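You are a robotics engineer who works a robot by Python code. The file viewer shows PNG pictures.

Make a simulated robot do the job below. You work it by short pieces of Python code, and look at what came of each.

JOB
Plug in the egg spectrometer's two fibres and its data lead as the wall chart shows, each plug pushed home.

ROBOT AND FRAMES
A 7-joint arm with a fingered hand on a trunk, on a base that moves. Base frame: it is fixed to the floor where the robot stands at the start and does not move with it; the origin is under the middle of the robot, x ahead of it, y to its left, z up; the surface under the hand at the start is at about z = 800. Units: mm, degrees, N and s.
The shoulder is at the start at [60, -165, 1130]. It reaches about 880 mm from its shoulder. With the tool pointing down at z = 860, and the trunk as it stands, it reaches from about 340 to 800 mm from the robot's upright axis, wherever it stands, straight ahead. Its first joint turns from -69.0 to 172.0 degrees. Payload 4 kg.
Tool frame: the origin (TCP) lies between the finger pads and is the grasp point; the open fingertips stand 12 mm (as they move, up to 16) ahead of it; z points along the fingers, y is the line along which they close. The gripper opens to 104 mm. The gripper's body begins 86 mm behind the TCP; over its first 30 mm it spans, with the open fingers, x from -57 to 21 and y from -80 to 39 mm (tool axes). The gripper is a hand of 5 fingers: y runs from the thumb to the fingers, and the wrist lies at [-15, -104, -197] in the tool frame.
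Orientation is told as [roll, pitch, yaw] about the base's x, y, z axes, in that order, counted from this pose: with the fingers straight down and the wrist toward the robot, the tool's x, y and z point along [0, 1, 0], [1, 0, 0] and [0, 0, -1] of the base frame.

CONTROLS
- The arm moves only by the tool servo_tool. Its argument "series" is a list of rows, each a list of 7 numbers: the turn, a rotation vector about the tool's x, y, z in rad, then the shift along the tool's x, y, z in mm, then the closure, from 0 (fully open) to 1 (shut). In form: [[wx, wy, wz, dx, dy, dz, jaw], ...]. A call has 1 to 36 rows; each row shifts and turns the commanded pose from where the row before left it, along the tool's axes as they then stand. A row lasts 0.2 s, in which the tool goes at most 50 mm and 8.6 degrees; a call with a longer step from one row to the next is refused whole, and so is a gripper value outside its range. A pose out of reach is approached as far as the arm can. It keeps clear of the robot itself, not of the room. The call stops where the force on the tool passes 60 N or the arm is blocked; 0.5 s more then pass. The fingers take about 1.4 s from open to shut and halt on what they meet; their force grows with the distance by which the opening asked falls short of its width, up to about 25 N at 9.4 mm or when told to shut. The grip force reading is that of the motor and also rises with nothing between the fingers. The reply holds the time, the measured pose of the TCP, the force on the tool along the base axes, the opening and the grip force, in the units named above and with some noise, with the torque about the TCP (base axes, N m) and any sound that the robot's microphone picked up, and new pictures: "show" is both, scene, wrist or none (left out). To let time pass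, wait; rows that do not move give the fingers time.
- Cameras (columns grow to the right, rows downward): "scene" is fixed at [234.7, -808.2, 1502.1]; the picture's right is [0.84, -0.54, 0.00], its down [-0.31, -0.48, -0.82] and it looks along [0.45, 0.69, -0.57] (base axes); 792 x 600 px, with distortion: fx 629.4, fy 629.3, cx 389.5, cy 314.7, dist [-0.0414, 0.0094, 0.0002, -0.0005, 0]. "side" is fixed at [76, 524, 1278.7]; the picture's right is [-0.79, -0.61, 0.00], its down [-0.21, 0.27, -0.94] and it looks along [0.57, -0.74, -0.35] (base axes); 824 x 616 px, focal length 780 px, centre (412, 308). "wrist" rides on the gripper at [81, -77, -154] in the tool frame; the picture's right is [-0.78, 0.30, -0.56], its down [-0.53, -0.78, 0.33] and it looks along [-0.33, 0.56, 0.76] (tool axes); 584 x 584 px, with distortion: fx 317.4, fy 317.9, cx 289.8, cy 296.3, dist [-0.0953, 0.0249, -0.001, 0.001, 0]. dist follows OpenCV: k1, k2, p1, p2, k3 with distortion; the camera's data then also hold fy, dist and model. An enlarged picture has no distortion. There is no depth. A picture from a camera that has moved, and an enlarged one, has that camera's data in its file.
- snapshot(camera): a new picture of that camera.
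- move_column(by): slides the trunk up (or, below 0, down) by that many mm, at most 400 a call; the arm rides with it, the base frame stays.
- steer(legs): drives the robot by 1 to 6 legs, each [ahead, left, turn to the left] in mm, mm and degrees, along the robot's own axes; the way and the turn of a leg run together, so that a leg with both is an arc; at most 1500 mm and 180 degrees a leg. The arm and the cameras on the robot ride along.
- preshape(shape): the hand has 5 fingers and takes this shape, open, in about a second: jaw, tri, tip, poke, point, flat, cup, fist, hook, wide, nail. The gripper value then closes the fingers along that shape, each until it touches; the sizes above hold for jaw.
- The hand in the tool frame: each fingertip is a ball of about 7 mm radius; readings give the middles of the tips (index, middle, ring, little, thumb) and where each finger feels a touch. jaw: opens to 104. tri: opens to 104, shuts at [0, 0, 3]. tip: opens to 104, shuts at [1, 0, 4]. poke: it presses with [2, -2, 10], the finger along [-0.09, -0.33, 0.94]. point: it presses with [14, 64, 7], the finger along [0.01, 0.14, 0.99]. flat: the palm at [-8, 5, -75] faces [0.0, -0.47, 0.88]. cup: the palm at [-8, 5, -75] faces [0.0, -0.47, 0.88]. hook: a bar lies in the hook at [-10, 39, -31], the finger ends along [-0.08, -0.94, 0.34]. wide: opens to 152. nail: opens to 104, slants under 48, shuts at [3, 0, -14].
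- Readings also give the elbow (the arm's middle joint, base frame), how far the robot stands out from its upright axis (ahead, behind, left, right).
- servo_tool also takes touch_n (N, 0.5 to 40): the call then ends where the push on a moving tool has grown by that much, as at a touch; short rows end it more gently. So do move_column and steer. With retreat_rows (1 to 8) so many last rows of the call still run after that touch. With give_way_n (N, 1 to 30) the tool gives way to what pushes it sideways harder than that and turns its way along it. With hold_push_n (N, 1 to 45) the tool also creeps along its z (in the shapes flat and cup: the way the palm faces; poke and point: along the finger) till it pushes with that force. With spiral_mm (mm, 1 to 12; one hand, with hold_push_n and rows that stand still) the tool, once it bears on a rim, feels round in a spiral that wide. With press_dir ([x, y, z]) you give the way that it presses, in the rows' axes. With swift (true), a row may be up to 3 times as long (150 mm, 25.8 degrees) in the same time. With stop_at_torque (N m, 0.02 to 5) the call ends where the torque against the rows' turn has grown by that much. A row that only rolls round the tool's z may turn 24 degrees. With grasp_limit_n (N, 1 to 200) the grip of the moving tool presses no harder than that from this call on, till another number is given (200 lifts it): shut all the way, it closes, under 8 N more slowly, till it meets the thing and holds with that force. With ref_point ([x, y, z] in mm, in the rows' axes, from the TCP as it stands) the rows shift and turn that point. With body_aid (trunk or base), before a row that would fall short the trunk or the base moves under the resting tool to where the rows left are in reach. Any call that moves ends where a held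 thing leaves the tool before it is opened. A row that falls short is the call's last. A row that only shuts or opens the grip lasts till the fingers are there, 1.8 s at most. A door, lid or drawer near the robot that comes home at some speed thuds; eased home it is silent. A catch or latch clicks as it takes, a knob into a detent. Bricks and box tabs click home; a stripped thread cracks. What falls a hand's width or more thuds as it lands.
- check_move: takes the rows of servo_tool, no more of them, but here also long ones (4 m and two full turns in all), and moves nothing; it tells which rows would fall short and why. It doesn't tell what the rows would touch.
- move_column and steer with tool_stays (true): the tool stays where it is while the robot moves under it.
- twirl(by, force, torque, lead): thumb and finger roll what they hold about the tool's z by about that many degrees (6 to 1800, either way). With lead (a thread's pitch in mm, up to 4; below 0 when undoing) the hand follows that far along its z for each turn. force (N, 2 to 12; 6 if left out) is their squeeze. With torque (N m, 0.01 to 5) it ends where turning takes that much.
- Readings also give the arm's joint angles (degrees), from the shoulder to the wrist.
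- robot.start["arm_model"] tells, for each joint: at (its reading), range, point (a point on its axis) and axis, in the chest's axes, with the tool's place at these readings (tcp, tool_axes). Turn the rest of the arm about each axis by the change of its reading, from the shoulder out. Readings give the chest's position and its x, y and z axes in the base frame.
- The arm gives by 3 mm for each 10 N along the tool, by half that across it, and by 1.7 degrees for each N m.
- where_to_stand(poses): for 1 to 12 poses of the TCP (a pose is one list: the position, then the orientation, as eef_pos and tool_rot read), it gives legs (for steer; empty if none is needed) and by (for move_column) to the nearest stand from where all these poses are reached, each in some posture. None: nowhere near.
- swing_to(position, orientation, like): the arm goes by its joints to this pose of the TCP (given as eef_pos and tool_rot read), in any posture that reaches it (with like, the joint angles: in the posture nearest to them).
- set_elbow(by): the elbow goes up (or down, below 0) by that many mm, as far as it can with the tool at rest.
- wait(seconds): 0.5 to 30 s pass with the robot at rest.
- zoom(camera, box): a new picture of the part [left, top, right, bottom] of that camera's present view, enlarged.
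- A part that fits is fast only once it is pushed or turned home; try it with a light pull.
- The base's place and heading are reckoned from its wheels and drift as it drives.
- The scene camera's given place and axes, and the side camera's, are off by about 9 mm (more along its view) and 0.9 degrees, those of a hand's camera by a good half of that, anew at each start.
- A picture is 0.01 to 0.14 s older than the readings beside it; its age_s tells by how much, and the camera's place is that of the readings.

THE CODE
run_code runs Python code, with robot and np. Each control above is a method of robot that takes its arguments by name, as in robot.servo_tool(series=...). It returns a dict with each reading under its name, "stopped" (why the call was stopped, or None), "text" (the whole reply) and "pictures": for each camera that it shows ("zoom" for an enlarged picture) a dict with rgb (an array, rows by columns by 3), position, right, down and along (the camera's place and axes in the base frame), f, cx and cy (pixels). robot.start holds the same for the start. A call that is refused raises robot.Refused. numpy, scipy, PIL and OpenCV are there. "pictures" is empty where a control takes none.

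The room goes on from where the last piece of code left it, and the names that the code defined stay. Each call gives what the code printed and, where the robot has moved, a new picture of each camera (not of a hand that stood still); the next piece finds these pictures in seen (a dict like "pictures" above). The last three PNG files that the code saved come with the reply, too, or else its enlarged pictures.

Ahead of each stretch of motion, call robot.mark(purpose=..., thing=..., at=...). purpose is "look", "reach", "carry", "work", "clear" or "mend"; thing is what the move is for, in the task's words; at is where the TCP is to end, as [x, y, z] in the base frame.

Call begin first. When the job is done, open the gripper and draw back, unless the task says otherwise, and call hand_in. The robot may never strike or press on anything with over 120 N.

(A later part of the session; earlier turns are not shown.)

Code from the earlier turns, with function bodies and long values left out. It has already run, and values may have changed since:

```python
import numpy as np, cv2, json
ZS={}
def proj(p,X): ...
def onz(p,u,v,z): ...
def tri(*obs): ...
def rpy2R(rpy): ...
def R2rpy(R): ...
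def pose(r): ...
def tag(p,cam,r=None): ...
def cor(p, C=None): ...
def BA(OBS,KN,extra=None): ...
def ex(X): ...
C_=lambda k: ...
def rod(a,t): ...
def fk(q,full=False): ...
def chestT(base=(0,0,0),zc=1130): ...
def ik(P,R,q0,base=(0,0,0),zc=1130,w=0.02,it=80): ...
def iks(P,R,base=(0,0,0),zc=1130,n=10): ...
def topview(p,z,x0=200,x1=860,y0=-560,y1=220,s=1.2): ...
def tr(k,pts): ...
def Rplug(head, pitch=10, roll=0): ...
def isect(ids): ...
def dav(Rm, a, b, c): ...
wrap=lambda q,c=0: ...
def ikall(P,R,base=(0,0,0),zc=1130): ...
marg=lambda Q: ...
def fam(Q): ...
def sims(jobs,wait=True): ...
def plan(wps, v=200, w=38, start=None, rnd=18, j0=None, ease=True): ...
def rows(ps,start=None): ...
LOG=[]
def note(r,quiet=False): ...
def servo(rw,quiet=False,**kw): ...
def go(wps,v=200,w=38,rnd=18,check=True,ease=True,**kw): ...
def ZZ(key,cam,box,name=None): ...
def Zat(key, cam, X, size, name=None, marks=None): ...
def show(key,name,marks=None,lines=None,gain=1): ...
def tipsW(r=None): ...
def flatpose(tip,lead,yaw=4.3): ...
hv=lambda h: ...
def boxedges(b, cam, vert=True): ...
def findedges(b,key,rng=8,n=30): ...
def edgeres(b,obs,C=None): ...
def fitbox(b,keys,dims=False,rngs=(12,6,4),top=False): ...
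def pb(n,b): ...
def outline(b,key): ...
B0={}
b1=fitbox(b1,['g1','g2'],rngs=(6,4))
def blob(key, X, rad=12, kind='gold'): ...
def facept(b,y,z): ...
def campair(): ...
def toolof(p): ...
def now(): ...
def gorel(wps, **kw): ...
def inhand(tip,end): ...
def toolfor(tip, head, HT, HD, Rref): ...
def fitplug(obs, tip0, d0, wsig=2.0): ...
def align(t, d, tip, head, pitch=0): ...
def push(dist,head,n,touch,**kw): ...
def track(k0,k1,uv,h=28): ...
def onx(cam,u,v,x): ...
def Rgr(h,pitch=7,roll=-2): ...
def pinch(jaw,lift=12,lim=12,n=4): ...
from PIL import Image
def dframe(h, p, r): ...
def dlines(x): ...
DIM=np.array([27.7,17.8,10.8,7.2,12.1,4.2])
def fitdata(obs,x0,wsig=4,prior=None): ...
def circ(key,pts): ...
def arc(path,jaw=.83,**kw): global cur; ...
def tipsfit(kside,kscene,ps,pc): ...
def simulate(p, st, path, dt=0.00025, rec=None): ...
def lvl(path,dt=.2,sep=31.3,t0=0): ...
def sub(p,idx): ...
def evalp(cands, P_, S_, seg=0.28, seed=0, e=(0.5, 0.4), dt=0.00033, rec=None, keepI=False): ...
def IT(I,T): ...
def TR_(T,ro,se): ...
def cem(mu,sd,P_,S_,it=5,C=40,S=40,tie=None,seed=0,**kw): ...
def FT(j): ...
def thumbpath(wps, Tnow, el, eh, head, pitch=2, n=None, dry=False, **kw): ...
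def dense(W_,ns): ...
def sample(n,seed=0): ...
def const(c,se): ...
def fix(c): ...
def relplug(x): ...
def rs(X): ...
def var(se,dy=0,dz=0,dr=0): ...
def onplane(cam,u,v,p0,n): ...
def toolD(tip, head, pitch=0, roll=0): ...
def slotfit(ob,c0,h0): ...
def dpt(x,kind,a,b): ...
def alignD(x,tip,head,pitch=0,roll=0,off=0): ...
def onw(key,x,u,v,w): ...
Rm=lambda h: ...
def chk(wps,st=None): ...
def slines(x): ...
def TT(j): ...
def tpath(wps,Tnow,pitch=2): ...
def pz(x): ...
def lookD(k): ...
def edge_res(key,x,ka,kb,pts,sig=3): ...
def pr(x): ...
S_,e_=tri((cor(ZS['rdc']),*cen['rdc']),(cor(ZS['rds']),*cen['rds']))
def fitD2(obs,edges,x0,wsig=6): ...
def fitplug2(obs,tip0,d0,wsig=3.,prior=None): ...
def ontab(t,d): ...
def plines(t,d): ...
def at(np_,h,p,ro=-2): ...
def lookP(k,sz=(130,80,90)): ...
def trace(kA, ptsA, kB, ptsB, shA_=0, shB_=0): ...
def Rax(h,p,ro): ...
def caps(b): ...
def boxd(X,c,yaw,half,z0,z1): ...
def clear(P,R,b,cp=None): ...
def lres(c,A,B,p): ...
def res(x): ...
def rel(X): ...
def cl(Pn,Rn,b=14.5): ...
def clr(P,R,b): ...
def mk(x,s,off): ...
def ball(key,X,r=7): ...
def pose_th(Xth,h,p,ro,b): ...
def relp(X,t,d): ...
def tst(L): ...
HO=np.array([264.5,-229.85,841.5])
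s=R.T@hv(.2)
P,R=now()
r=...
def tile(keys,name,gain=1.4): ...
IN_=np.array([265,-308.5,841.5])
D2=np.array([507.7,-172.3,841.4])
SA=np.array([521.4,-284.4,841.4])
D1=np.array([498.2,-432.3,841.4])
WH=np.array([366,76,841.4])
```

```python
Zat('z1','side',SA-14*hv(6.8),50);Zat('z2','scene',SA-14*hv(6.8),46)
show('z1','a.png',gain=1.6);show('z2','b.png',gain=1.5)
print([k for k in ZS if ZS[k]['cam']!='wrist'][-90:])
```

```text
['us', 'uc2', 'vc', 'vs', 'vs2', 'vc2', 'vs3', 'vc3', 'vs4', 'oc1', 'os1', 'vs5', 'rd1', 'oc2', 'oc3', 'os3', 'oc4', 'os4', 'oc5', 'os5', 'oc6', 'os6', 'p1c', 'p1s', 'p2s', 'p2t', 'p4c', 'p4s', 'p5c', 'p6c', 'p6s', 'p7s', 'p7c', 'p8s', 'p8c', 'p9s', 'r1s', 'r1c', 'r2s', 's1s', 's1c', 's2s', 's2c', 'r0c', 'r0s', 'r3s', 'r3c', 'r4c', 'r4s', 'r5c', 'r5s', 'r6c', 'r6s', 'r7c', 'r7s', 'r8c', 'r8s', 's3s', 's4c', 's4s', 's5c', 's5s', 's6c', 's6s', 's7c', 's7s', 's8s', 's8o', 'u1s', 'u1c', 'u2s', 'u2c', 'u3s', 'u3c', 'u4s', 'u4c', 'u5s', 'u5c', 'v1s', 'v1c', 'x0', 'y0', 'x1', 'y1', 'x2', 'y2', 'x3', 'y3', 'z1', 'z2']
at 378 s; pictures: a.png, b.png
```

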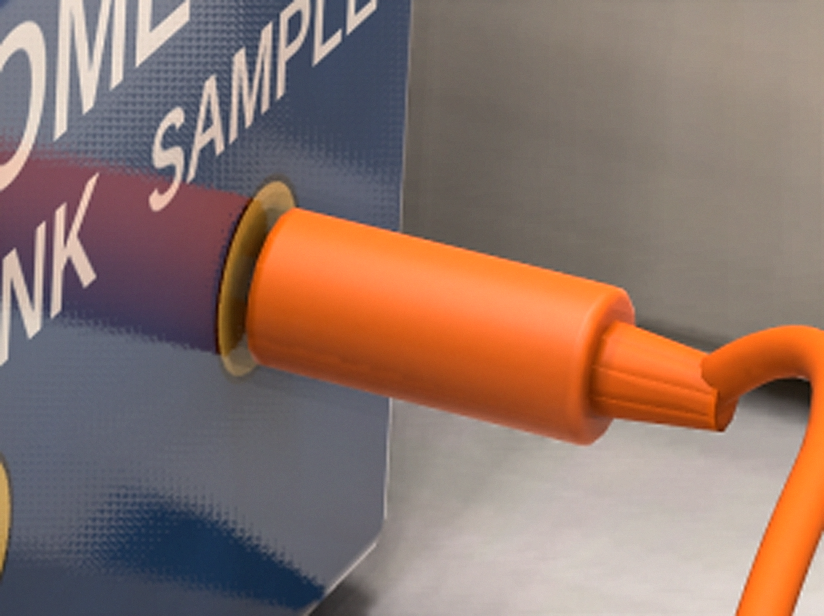

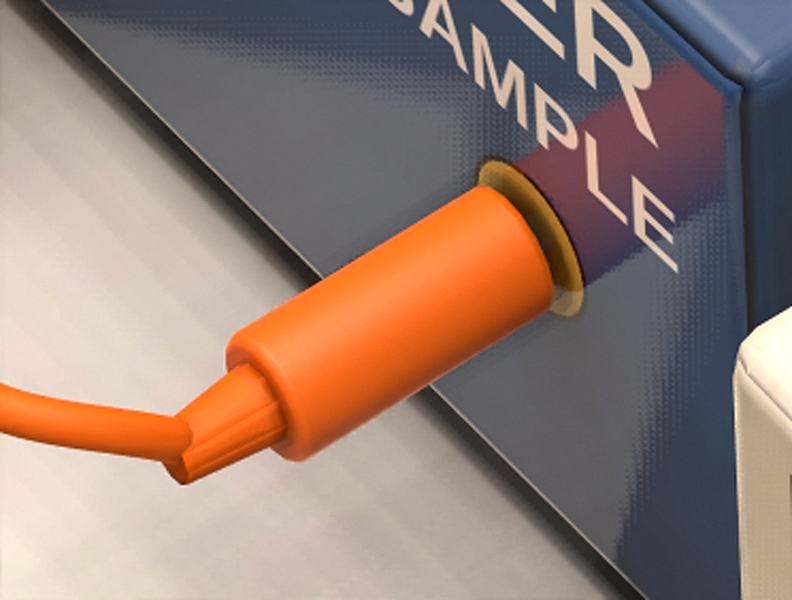

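```python
def crop(key,X,half=30,n=300):
    p=ZS[key];c=cor(p);v=X-c['position'];v/=np.linalg.norm(v);a=np.array(c['right'])-v*(v@c['right']);a/=np.linalg.norm(a);b=np.cross(v,a)
    g=np.linspace(-half,half,n);G=X+g[None,:,None]*a+g[:,None,None]*b;uv=proj(c,G.reshape(-1,3)).reshape(n,n,2).astype('float32')
    im=cv2.remap(p['rgb'],uv[...,0],uv[...,1],cv2.INTER_CUBIC);im=np.clip(im*1.4,0,255).astype('uint8');cv2.putText(im,key,(5,20),0,.7,(0,255,0),2);return im
X=SA-18*hv(6.8);ks=[]
for k in ZS:
    p=ZS[k]
    if p['cam']=='scene':
        u,v=proj(cor(p),X)[0]
        if 30<u<760 and 30<v<570: ks.append((k,round(p['f'])))
print(ks)
sel=[k for k,f in ks][-20:]
ims=[crop(k,X) for k in sel];ims+=[np.zeros_like(ims[0])]*(-len(ims)%5)
Image.fromarray(np.vstack([np.hstack(ims[i:i+5]) for i in range(0,len(ims),5)])).save('a.png')
```

```text
[('f', 1201), ('sp_scene', 3753), ('f0', 1201), ('q3', 2232), ('p1c', 3788), ('p4c', 5503), ('p5c', 9286), ('p6c', 9286), ('p7c', 9286), ('p8c', 7073), ('r1c', 2900), ('r0c', 1891), ('r7c', 2246), ('r8c', 2242), ('s4c', 2459), ('s5c', 2236), ('s6c', 2236), ('x1', 8157), ('z2', 9286)]
at 378 s; pictures: a.png
```

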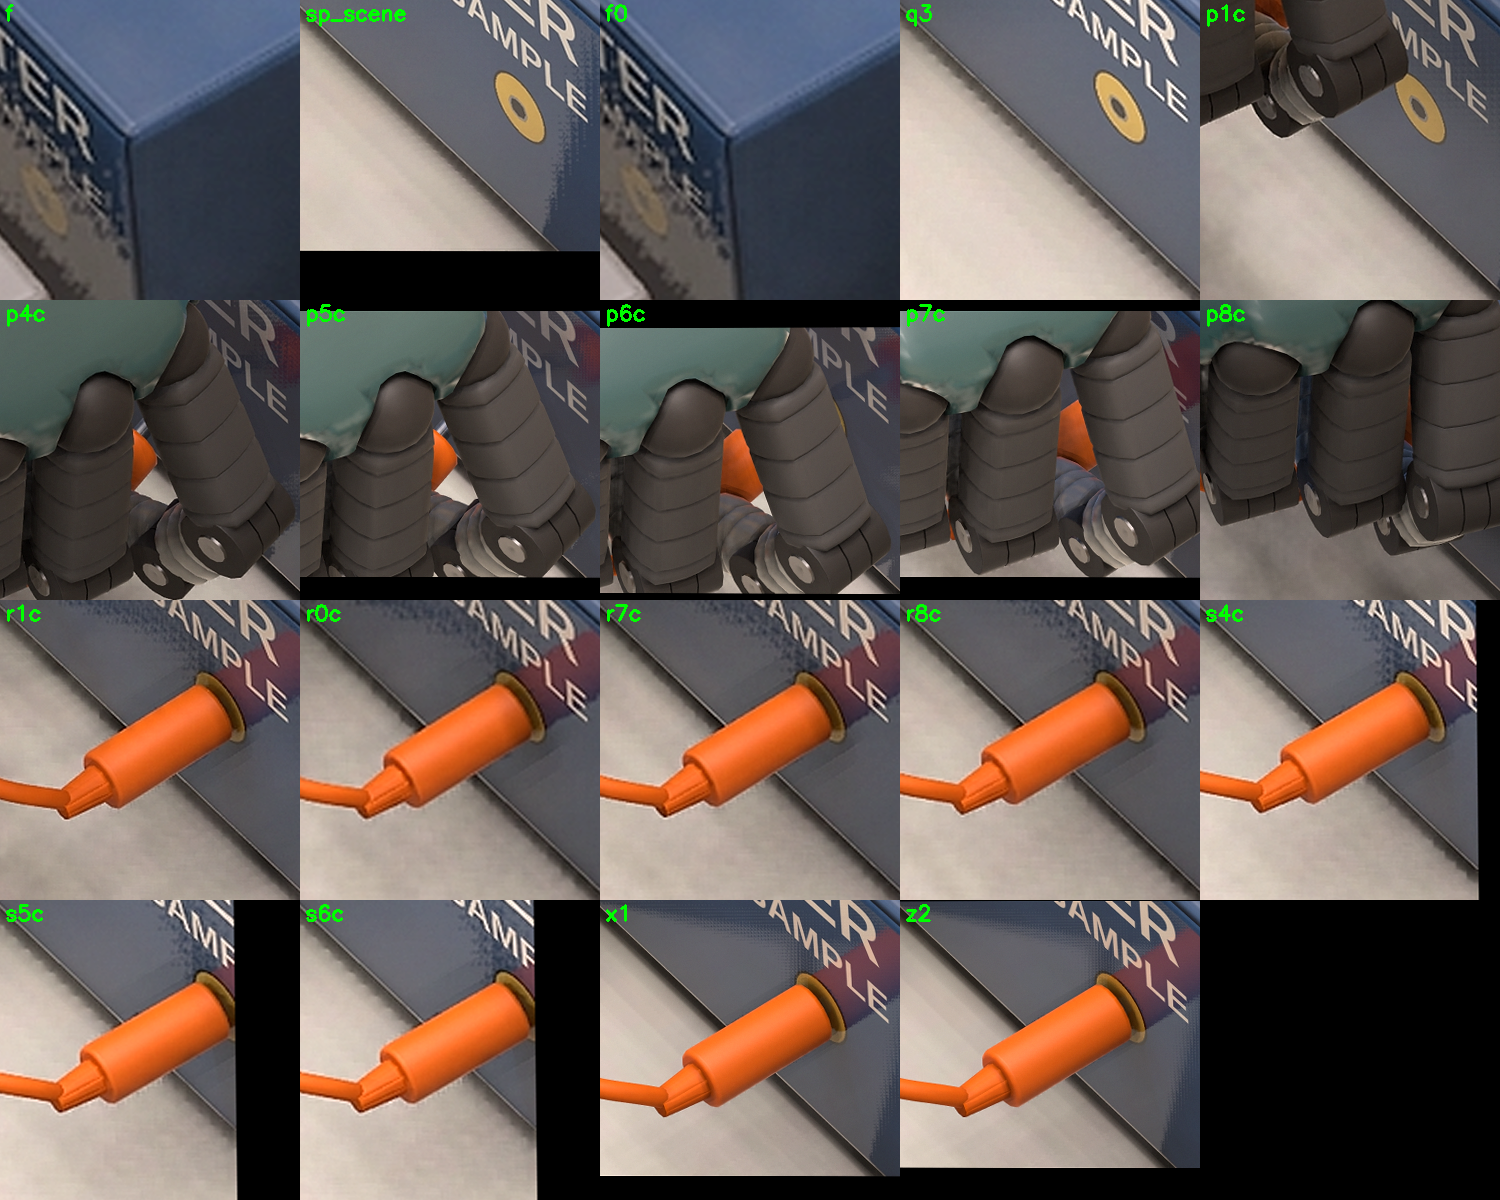

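```python
print(DIM, S_, B0['read'], b1)
Zat('z3','side',D2-8*hv(6.8),50);Zat('z4','scene',D2-8*hv(6.8),44);Zat('z5','side',D1-8*hv(6.8),44);Zat('z6','scene',D1-8*hv(6.8),48)
def two(a,b,name,g=2.2):
    A,B=[np.clip(255*(ZS[k]['rgb']/255.)**(1/g),0,255).astype('uint8')[:600] for k in (a,b)];Image.fromarray(np.hstack([A,B])).save(name)
two('z3','z4','a.png',1.6);two('z5','z6','b.png',1.6)
```

```text
3.03]), array([ 0.2 , -0.98])), ('g1', 2, np.float64(0.5455172413793103), array([285.85, 181.83]), array([ 0.2 , -0.98])), ('g1', 2, np.float64(0.5758620689655172), array([280.13, 180.63]), array([ 0.2 , -0.98])), ('g1', 2, np.float64(0.606206896551724), array([274.49, 179.2 ]), array([ 0.2 , -0.98])), ('g1', 2, np.float64(0.636551724137931), array([268.77, 178.25]), array([ 0.2 , -0.98])), ('g1', 2, np.float64(0.6668965517241379), array([263.12, 177.07]), array([ 0.2 , -0.98])), ('g1', 2, np.float64(0.6972413793103447), array([257.54, 175.65]), array([ 0.2 , -0.98])), ('g1', 2, np.float64(0.7275862068965517), array([251.88, 174.72]), array([ 0.2 , -0.98])), ('g1', 2, np.float64(0.7579310344827586), array([246.3 , 173.55]), array([ 0.2 , -0.98])), ('g1', 2, np.float64(0.7882758620689654), array([240.74, 172.39]), array([ 0.2 , -0.98])), ('g1', 2, np.float64(0.8186206896551724), array([235.2 , 171.23]), array([ 0.2 , -0.98])), ('g1', 2, np.float64(0.8489655172413793), array([229.69, 170.07]), array([ 0.2 , -0.98])), ('g1', 2, np.float64(0.8793103448275861), array([224.19, 168.92]), array([ 0.2 , -0.98])), ('g1', 2, np.float64(0.9096551724137931), array([218.72, 167.78]), array([ 0.2 , -0.98])), ('g1', 2, np.float64(0.94), array([213.26, 166.64]), array([ 0.2 , -0.98])), ('g1', 3, np.float64(0.06), array([390.59, 313.48]), array([1.  , 0.05])), ('g1', 3, np.float64(0.09034482758620689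), array([390.52, 310.15]), array([1.  , 0.05])), ('g1', 3, np.float64(0.12068965517241378), array([390.7 , 306.83]), array([1.  , 0.05])), ('g1', 3, np.float64(0.1510344827586207), array([390.62, 303.48]), array([1.  , 0.05])), ('g1', 3, np.float64(0.18137931034482757), array([390.8 , 300.15]), array([1.  , 0.05])), ('g1', 3, np.float64(0.333103448275862), array([392.44, 283.44]), array([1.  , 0.05])), ('g1', 3, np.float64(0.39379310344827584), array([392.55, 276.69]), array([1.  , 0.05])), ('g1', 3, np.float64(0.4241379310344827), array([392.48, 273.29]), array([1.  , 0.05])), ('g1', 3, np.float64(0.4544827586206896), array([392.41, 269.9 ]), array([1.  , 0.05])), ('g1', 3, np.float64(0.48482758620689653), array([392.84, 266.52]), array([1.  , 0.05])), ('g1', 3, np.float64(0.5151724137931034), array([393.27, 263.14]), array([1.  , 0.05])), ('g1', 3, np.float64(0.5455172413793103), array([393.46, 259.74]), array([1.  , 0.05])), ('g1', 3, np.float64(0.6668965517241379), array([394.18, 246.08]), array([1.  , 0.05])), ('g1', 3, np.float64(0.6972413793103447), array([394.37, 242.65]), array([1.  , 0.05])), ('g1', 3, np.float64(0.7275862068965517), array([394.55, 239.22]), array([1.  , 0.05])), ('g1', 3, np.float64(0.7579310344827586), array([394.73, 235.77]), array([1.  , 0.05])), ('g1', 3, np.float64(0.7882758620689654), array([394.92, 232.33]), array([1.  , 0.05])), ('g1', 3, np.float64(0.8186206896551724), array([395.1 , 228.88]), array([1.  , 0.05])), ('g1', 3, np.float64(0.8489655172413793), array([395.28, 225.42]), array([1.  , 0.05])), ('g1', 3, np.float64(0.8793103448275861), array([395.47, 221.95]), array([1.  , 0.05])), ('g1', 3, np.float64(0.9096551724137931), array([395.65, 218.48]), array([1.  , 0.05])), ('g1', 3, np.float64(0.94), array([395.84, 215.01]), array([1.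  , 0.05])), ('g2', 0, np.float64(0.06), array([734.58, 199.3 ]), array([ 0.6, -0.8])), ('g2', 0, np.float64(0.09034482758620689), array([728.6 , 194.55]), array([ 0.6, -0.8])), ('g2', 0, np.float64(0.12068965517241378), array([722.51, 190.03]), array([ 0.6, -0.8])), ('g2', 0, np.float64(0.1510344827586207), array([716.76, 185.14]), array([ 0.6, -0.8])), ('g2', 0, np.float64(0.18137931034482757), array([711.2 , 180.09]), array([ 0.6, -0.8])), ('g2', 0, np.float64(0.3634482758620689), array([676.1 , 154.04]), array([ 0.6, -0.8])), ('g2', 0, np.float64(0.39379310344827584), array([669.94, 150.41]), array([ 0.6, -0.8])), ('g2', 0, np.float64(0.4241379310344827), array([664.13, 146.41]), array([ 0.6, -0.8])), ('g2', 0, np.float64(0.4544827586206896), array([658.36, 142.44]), array([ 0.6, -0.8])), ('g2', 0, np.float64(0.48482758620689653), array([652.77, 138.3 ]), array([ 0.6, -0.8])), ('g2', 0, np.float64(0.5151724137931034), array([647.08, 134.39]), array([ 0.6, -0.8])), ('g2', 0, np.float64(0.5455172413793103), array([641.58, 130.3 ]), array([ 0.6, -0.8])), ('g2', 0, np.float64(0.5758620689655172), array([636.11, 126.25]), array([ 0.6, -0.8])), ('g2', 0, np.float64(0.606206896551724), array([630.68, 122.22]), array([ 0.6, -0.8])), ('g2', 0, np.float64(0.636551724137931), array([625.44, 118.02]), array([ 0.6, -0.8])), ('g2', 0, np.float64(0.6668965517241379), array([619.94, 114.25]), array([ 0.6, -0.8])), ('g2', 0, np.float64(0.6972413793103447), array([614.62, 110.3 ]), array([ 0.6, -0.8])), ('g2', 0, np.float64(0.7275862068965517), array([609.34, 106.39]), array([ 0.6, -0.8])), ('g2', 0, np.float64(0.7579310344827586), array([604.24, 102.29]), array([ 0.6, -0.8])), ('g2', 0, np.float64(0.7882758620689654), array([599.19,  98.23]), array([ 0.6, -0.8])), ('g2', 0, np.float64(0.8186206896551724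), array([593.86,  94.59]), array([ 0.6, -0.8])), ('g2', 0, np.float64(0.9096551724137931), array([578.41,  83.44]), array([ 0.6, -0.8])), ('g2', 0, np.float64(0.94), array([573.37,  79.7 ]), array([ 0.6, -0.8])), ('g2', 1, np.float64(0.27241379310344827), array([430.76, 137.84]), array([0.45, 0.89])), ('g2', 1, np.float64(0.30275862068965514), array([436.35, 134.71]), array([0.45, 0.89])), ('g2', 1, np.float64(0.333103448275862), array([442.03, 131.82]), array([0.45, 0.89])), ('g2', 1, np.float64(0.3634482758620689), array([447.67, 128.95]), array([0.45, 0.89])), ('g2', 1, np.float64(0.39379310344827584), array([453.29, 126.09]), array([0.45, 0.89])), ('g2', 1, np.float64(0.4241379310344827), array([458.89, 123.24]), array([0.45, 0.89])), ('g2', 1, np.float64(0.4544827586206896), array([464.45, 120.41]), array([0.45, 0.89])), ('g2', 1, np.float64(0.48482758620689653), array([469.99, 117.59]), array([0.45, 0.89])), ('g2', 1, np.float64(0.5151724137931034), array([475.28, 114.33]), array([0.45, 0.89])), ('g2', 1, np.float64(0.5455172413793103), array([480.88, 111.76]), array([0.45, 0.89])), ('g2', 1, np.float64(0.6668965517241379), array([502.46, 100.5 ]), array([0.45, 0.89])), ('g2', 1, np.float64(0.8489655172413793), array([534.47,  84.77]), array([0.45, 0.89])), ('g2', 1, np.float64(0.8793103448275861), array([539.56,  81.89]), array([0.45, 0.89])), ('g2', 2, np.float64(0.5151724137931034), array([745.26, 259.82]), array([1.  , 0.07])), ('g2', 2, np.float64(0.5455172413793103), array([746.2 , 256.91]), array([1.  , 0.07])), ('g2', 2, np.float64(0.5758620689655172), array([746.4 , 253.95]), array([1.  , 0.07])), ('g2', 2, np.float64(0.606206896551724), array([746.6 , 250.98]), array([1.  , 0.07])), ('g2', 2, np.float64(0.636551724137931), array([746.81, 248.  ]), array([1.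  , 0.07])), ('g2', 2, np.float64(0.6668965517241379), array([747.26, 245.02]), array([1.  , 0.07])), ('g2', 2, np.float64(0.6972413793103447), array([747.46, 242.02]), array([1.  , 0.07])), ('g2', 2, np.float64(0.7275862068965517), array([747.41, 238.99]), array([1.  , 0.07])), ('g2', 2, np.float64(0.7579310344827586), array([747.62, 235.97]), array([1.  , 0.07])), ('g2', 2, np.float64(0.7882758620689654), array([747.82, 232.94]), array([1.  , 0.07])), ('g2', 2, np.float64(0.8186206896551724), array([748.28, 229.92]), array([1.  , 0.07])), ('g2', 2, np.float64(0.8489655172413793), array([748.23, 226.85]), array([1.  , 0.07])), ('g2', 2, np.float64(0.8793103448275861), array([748.44, 223.79]), array([1.  , 0.07])), ('g2', 2, np.float64(0.9096551724137931), array([748.65, 220.72]), array([1.  , 0.07])), ('g2', 2, np.float64(0.94), array([749.11, 217.66]), array([1.  , 0.07])), ('g2', 3, np.float64(0.48482758620689653), array([382.07, 218.77]), array([ 0.99, -0.12])), ('g2', 3, np.float64(0.7275862068965517), array([378.93, 195.31]), array([ 0.99, -0.12])), ('g2', 3, np.float64(0.8186206896551724), array([378.08, 186.33]), array([ 0.99, -0.12]))]}
at 378 s; pictures: a.png, b.png
```

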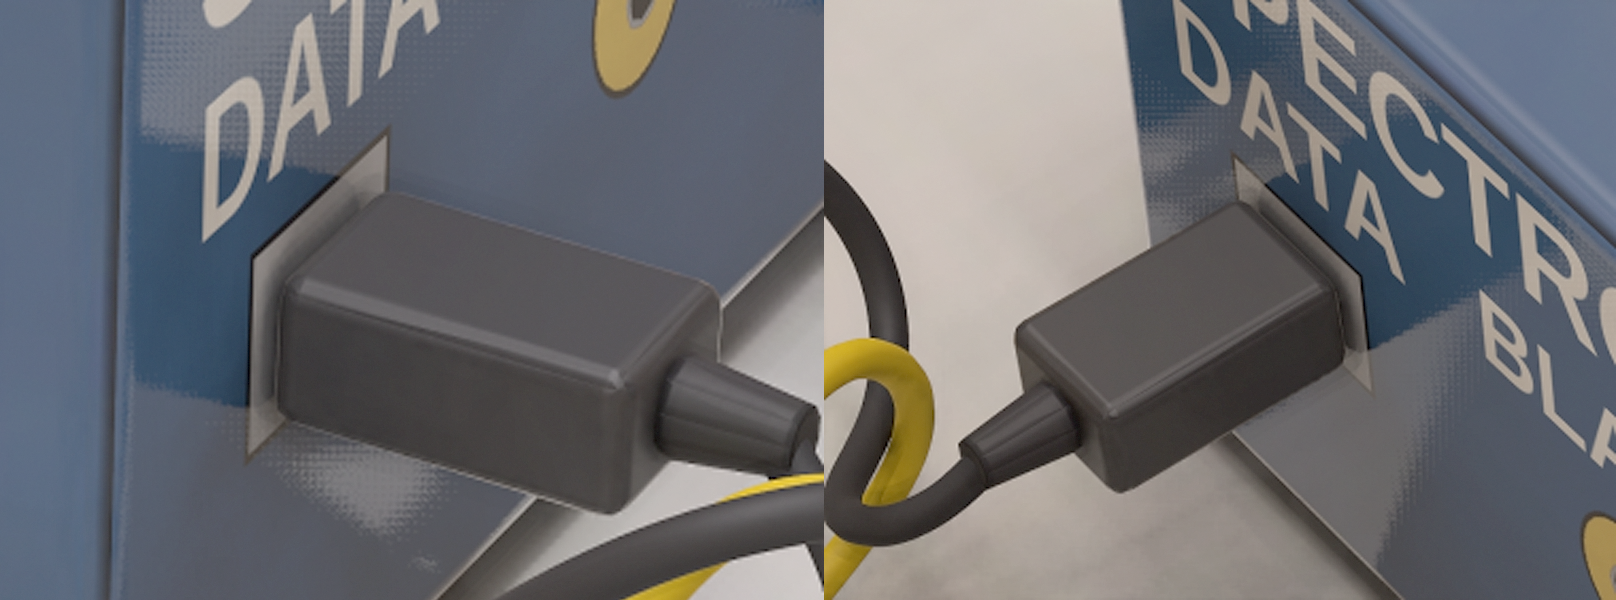

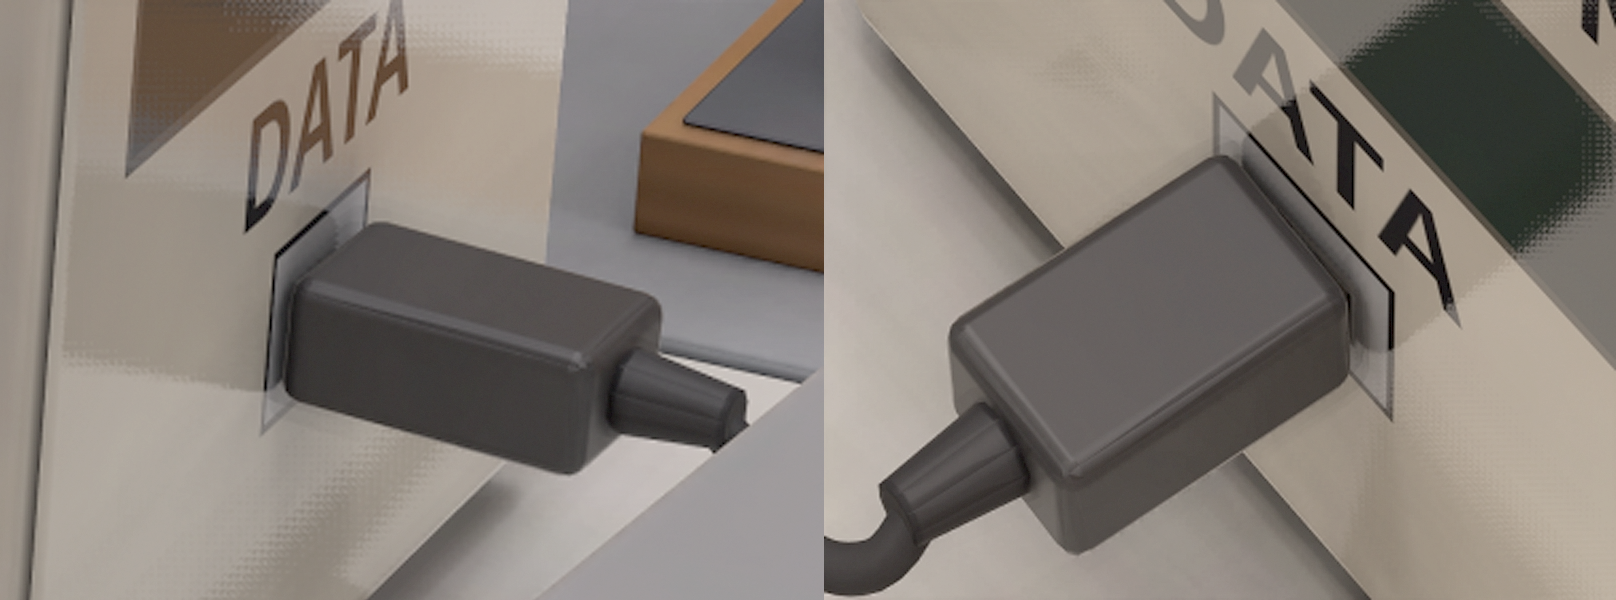

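```python
def cropg(key,X,half=26,n=370):
    im=crop(key,X,half,n);im=np.clip(255*(im/255.)**(1/1.4),0,255).astype('uint8');return im
def sheet(X,cam,name,fmin=4000,last=12,cols=4):
    ks=[]
    for k in ZS:
        p=ZS[k]
        if p['cam']==cam and p['f']>fmin:
            u,v=proj(cor(p),X)[0]
            if 30<u<760 and 30<v<570: ks.append(k)
    print(ks);ims=[cropg(k,X) for k in ks[-last:]];ims+=[np.zeros_like(ims[0])]*(-len(ims)%cols)
    Image.fromarray(np.vstack([np.hstack(ims[i:i+cols]) for i in range(0,len(ims),cols)])).save(name)
sheet(SA-14*hv(6.8),'side','a.png');sheet(D1-14*hv(6.8),'side','b.png');sheet(D2-14*hv(6.8),'side','c.png')
```

```text
['i', 'sp_side', 'rd_side', 'p4s', 'p6s', 'p7s', 'p8s', 'p9s', 'y1', 'z1']
['rd_side', 'rds', 'us', 'vs', 'vs2', 'vs3', 'vs4', 'vs5', 'y2', 'z5']
['i', 'sp_side', 'kes', 'kes2', 'kfs', 'kgs', 'khs', 'kis', 'kps', 'kqs', 'krs', 'kss', 'kss2', 'kts', 'y0', 'z3']
at 378 s; pictures: a.png, b.png, c.png
```

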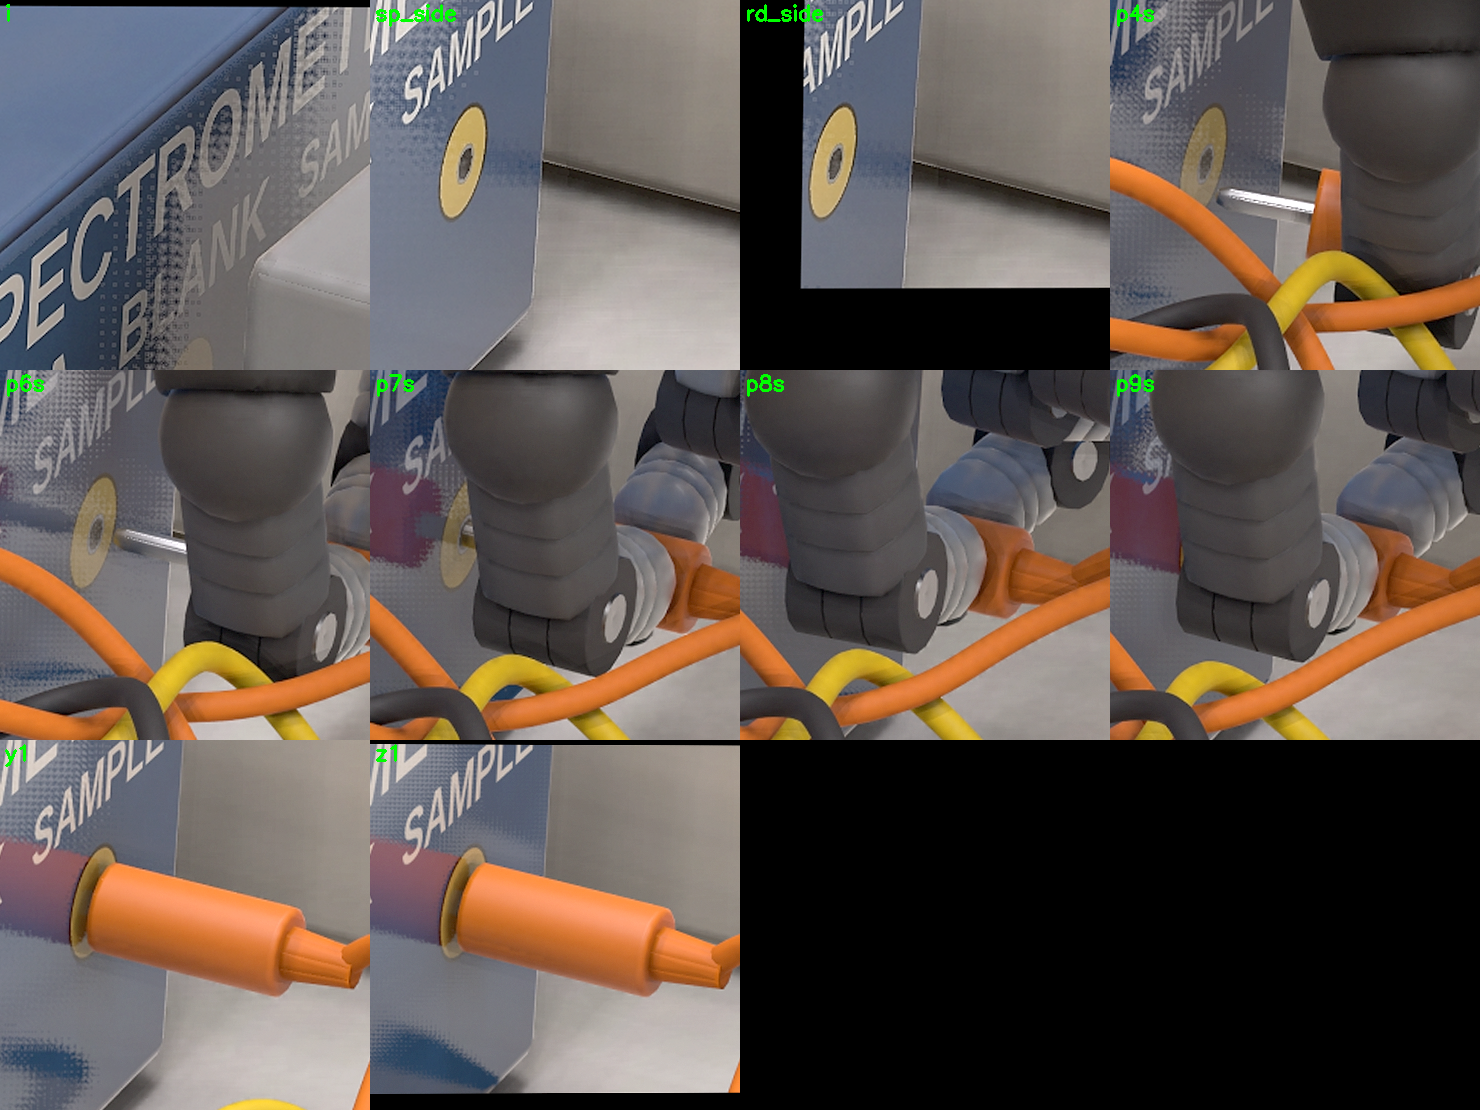

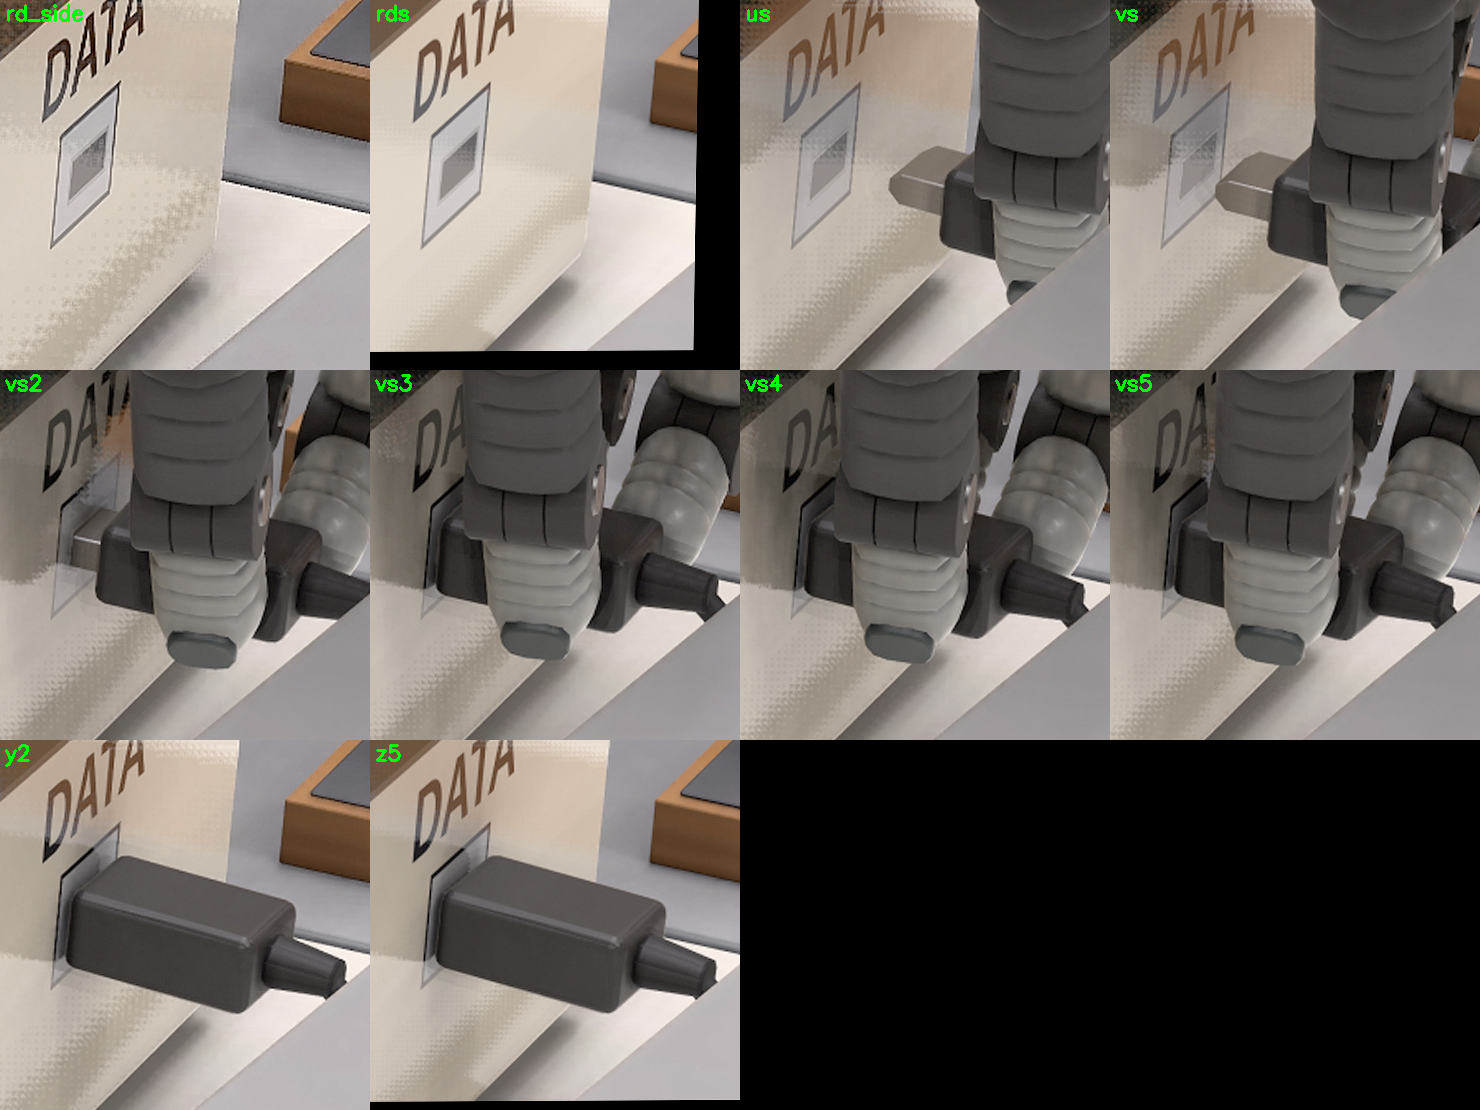

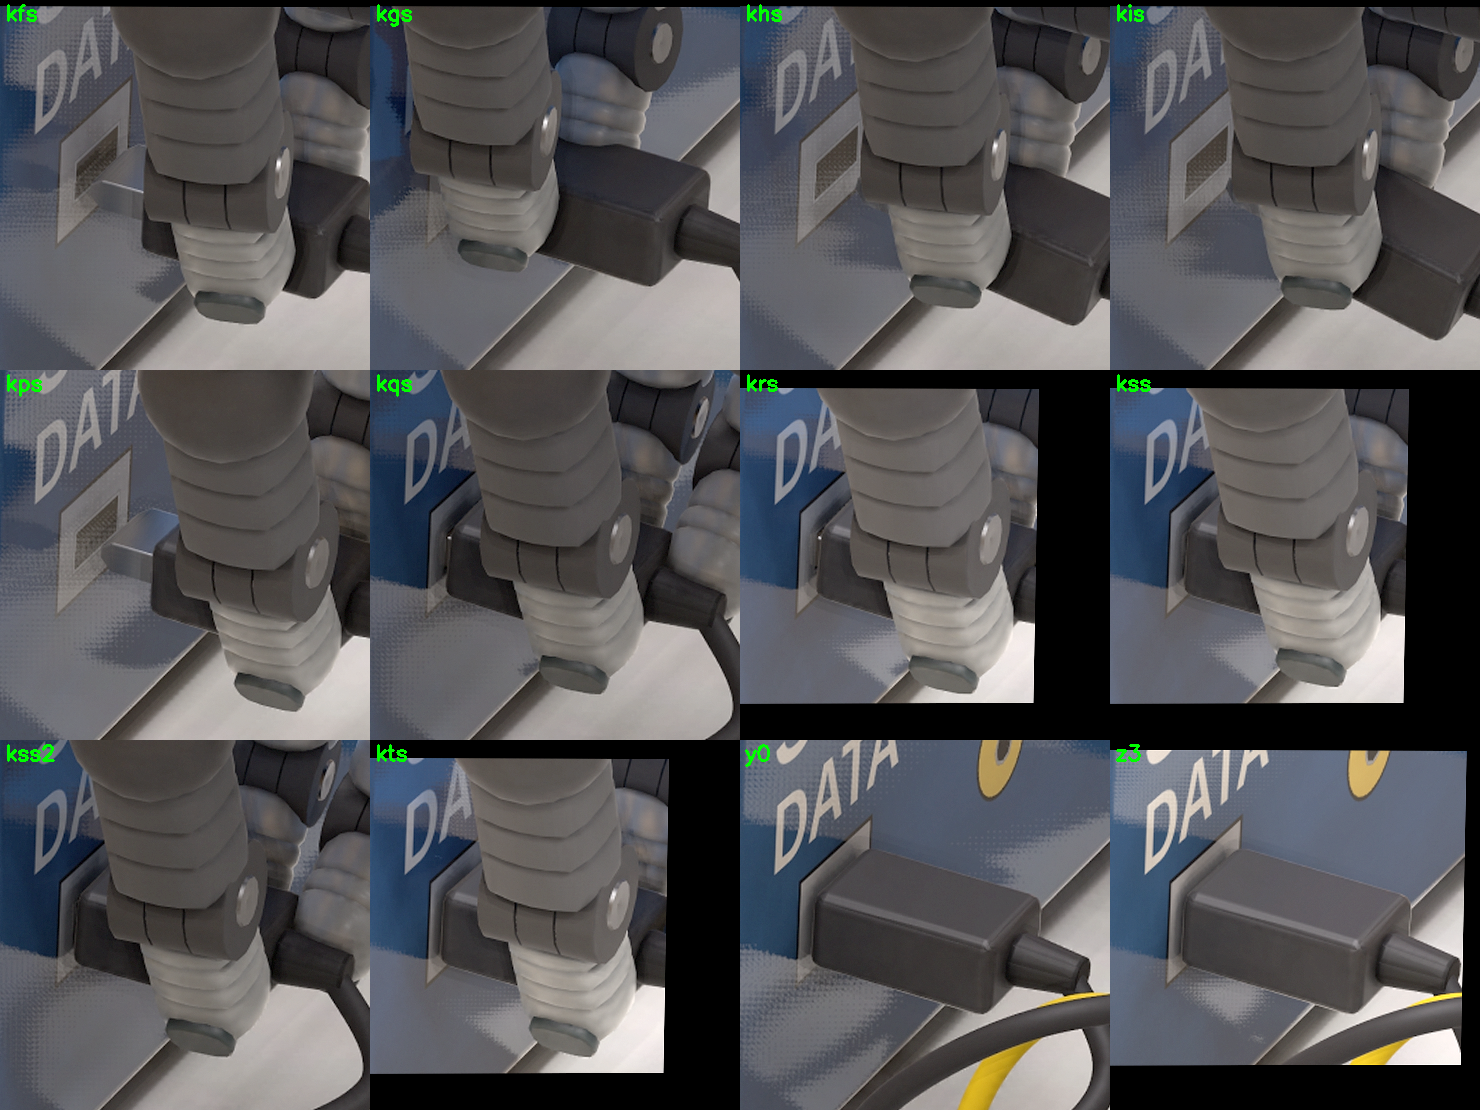

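```python
for l in LOG:
    if 292<l['time']<309: print(l['time'],l['eef_pos'],l['tool_rot'],l['ft_force'],l['opening'],l['robot x, y, heading'],l['joint angles'],l['stopped'])
XS=SA-23*hv(6.8);print(XS,B0['read']['c'],B0['read']['yaw'] if 'yaw' in B0['read'] else B0['read'].keys())
Wp=[at([XS[0]-45,XS[1]+5,985],5,5)[:2],at([XS[0]-6,XS[1],925],6.8,5)[:2],at([XS[0]-2,XS[1],870],6.8,5)[:2],at(XS,6.8,5)[:2]]
print(chk(Wp))
```

```text
293.4 [478.1, -292.4, 829.1] [-1.0, -2.0, -82.8] [0.4, -0.2, 0.3] 5.6 [-109.6, -1.6, -0.3] [85.3, 32.6, -124.1, 75.0, -115.5, 80.3, -43.2] None
296.1 [479.6, -295.7, 829.9] [-1.6, -1.9, -91.8] [0.8, 0.7, 0.6] 5.9 [-109.6, -1.6, -0.3] [83.9, 30.5, -122.0, 69.0, -110.4, 84.2, -41.1] None
298.8 [490.4, -290.6, 830.7] [-1.6, -2.0, -91.9] [-2.5, -2.6, -0.5] 5.5 [-109.6, -1.6, -0.3] [83.4, 28.5, -121.4, 65.4, -109.6, 84.3, -42.8] None
300.9 [500.8, -288.4, 831.9] [-1.7, -1.9, -92.0] [-10.5, -3.1, -1.2] 4.5 [-109.7, -1.7, -0.4] [82.7, 26.4, -120.8, 60.9, -108.9, 83.9, -45.3] None
302.9 [495.1, -288.8, 832.7] [-1.4, -1.7, -91.6] [7.7, 1.2, -0.8] 4.8 [-109.5, -1.6, -0.3] [83.6, 28.5, -121.1, 65.3, -109.9, 84.1, -43.1] None
305.0 [496.0, -290.4, 831.2] [-1.6, -1.9, -91.8] [0.2, -0.4, -0.6] 24.5 [-109.6, -1.6, -0.3] [83.2, 28.0, -121.1, 64.1, -109.6, 84.1, -43.7] None
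307.3 [469.4, -245.1, 910.1] [-0.1, -2.1, -82.0] [0.7, 0.1, -0.3] 25.1 [-109.6, -1.6, -0.3] [93.7, 33.3, -120.6, 86.5, -112.4, 90.6, -40.3] None
308.2 [468.8, -245.1, 909.4] [-0.1, -2.1, -82.0] [-0.7, -0.2, -0.3] 92.5 [-109.6, -1.6, -0.3] [93.6, 33.3, -120.7, 86.6, -112.4, 90.5, -40.2] None
[ 498.56 -287.12  841.4 ] [ 574.05 -424.67] 4.101940671007827
every row is in reach
fingertips at the last pose, as now bent (base frame): [[506.0, -339.0, 825.0], [486.0, -283.0, 873.0], [469.0, -280.0, 879.0], [457.0, -281.0, 885.0], [494.0, -227.0, 823.0]]
at 378 s; pictures: scene, wrist, side
```

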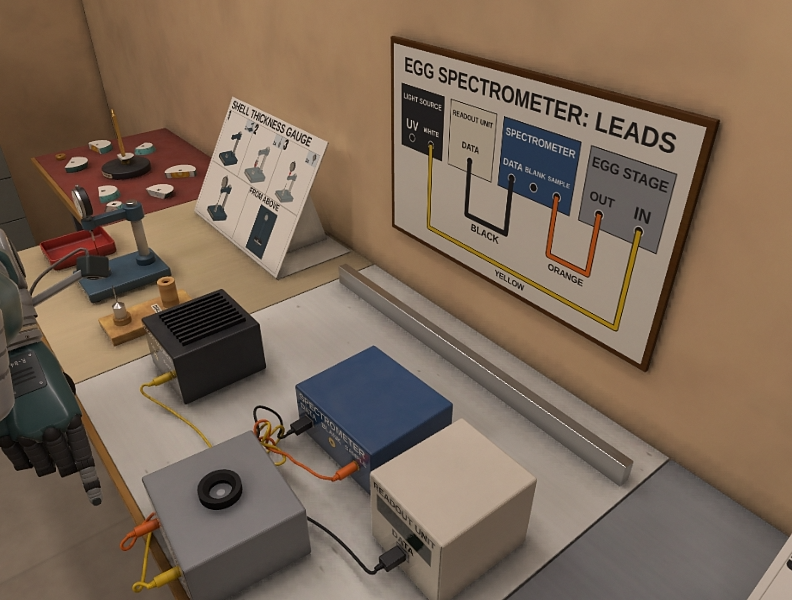

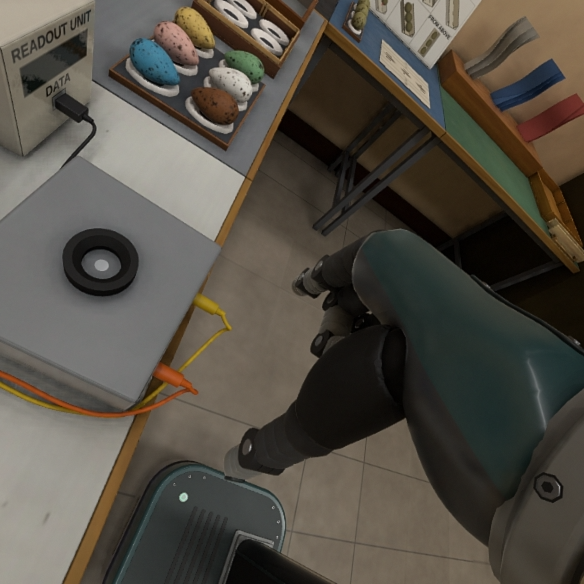

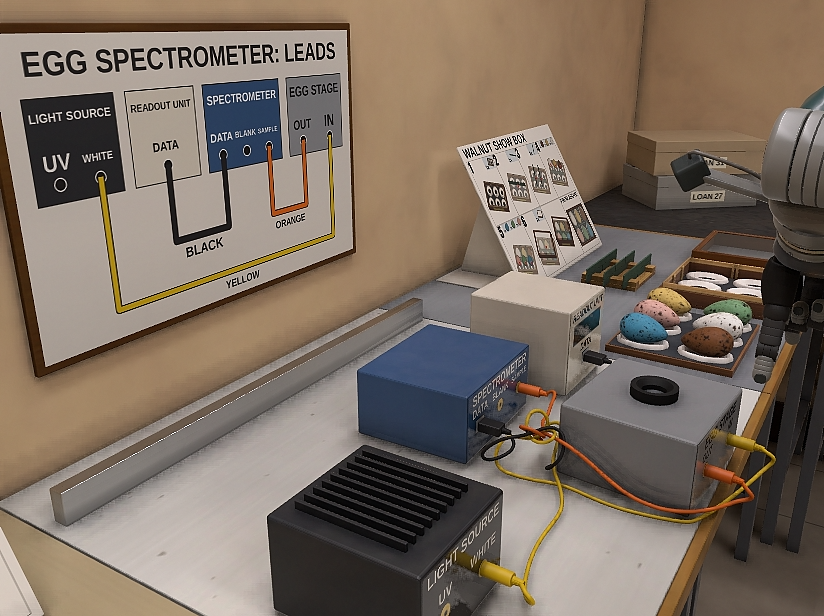

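```python
print({k:v for k,v in B0['read'].items() if k not in ('obs','pts') and np.size(v)<8} if False else [(k,B0['read'][k]) for k in B0['read'] if isinstance(B0['read'][k],(float,int,np.floating,np.ndarray,tuple))])
def atj(X,h,p,j):
    a=at(X,h,p);return a[0],a[1],j
W=[atj([380,-262,1003],3,4,.8),atj([XS[0]-16,XS[1]+3,965],4,5,.8),atj([XS[0]-4,XS[1],905],5,5,.8),atj([XS[0]-2,XS[1],871],5,5,.8)]
robot.mark(purpose='reach',thing='orange fibre plug in the spectrometer SAMPLE socket',at=list(map(float,at(XS,5,5)[0])))
r=gorel(W,v=110,w=30,rnd=20,check=True,grasp_limit_n=12);print(r['fingertips'])
Zat('a1w','wrist',XS+[0,0,8],170);show('a1w','a.png',gain=1.5,lines=plines(SA+12.5*hv(6.8),hv(6.8)))
Zat('a1s','side',XS+[0,0,15],110);show('a1s','c.png',gain=1.5)
Zat('a1c','scene',XS+[0,0,15],110);show('a1c','b.png',gain=1.4)
```

```text
[('c', array([ 574.05, -424.67])), ('yaw', np.float64(4.101940671007827)), ('top', np.float64(923.4588048294479)), ('n', (183, 152))]
t 382.1 stop: None pos [496.4, -285.2, 859.1] rot [4.9, -1.9, -84.8] F [-0.1, 0.2, 0.2] open 19.8 grip 0.0 q [86.9, 33.3, -122.2, 76.9, -117.7, 81.0, -38.4] zc 1254.4
    joints allow a turn about the tool's z of: [80.0, -100.0]
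[[2.6, 18.0, -13.8], [-9.2, -4.2, -46.9], [-24.7, -7.3, -55.0], [-35.9, -7.9, -60.5], [2.3, -17.6, -15.4]]
at 382 s; pictures: scene, wrist, side, a.png, c.png, b.png
```

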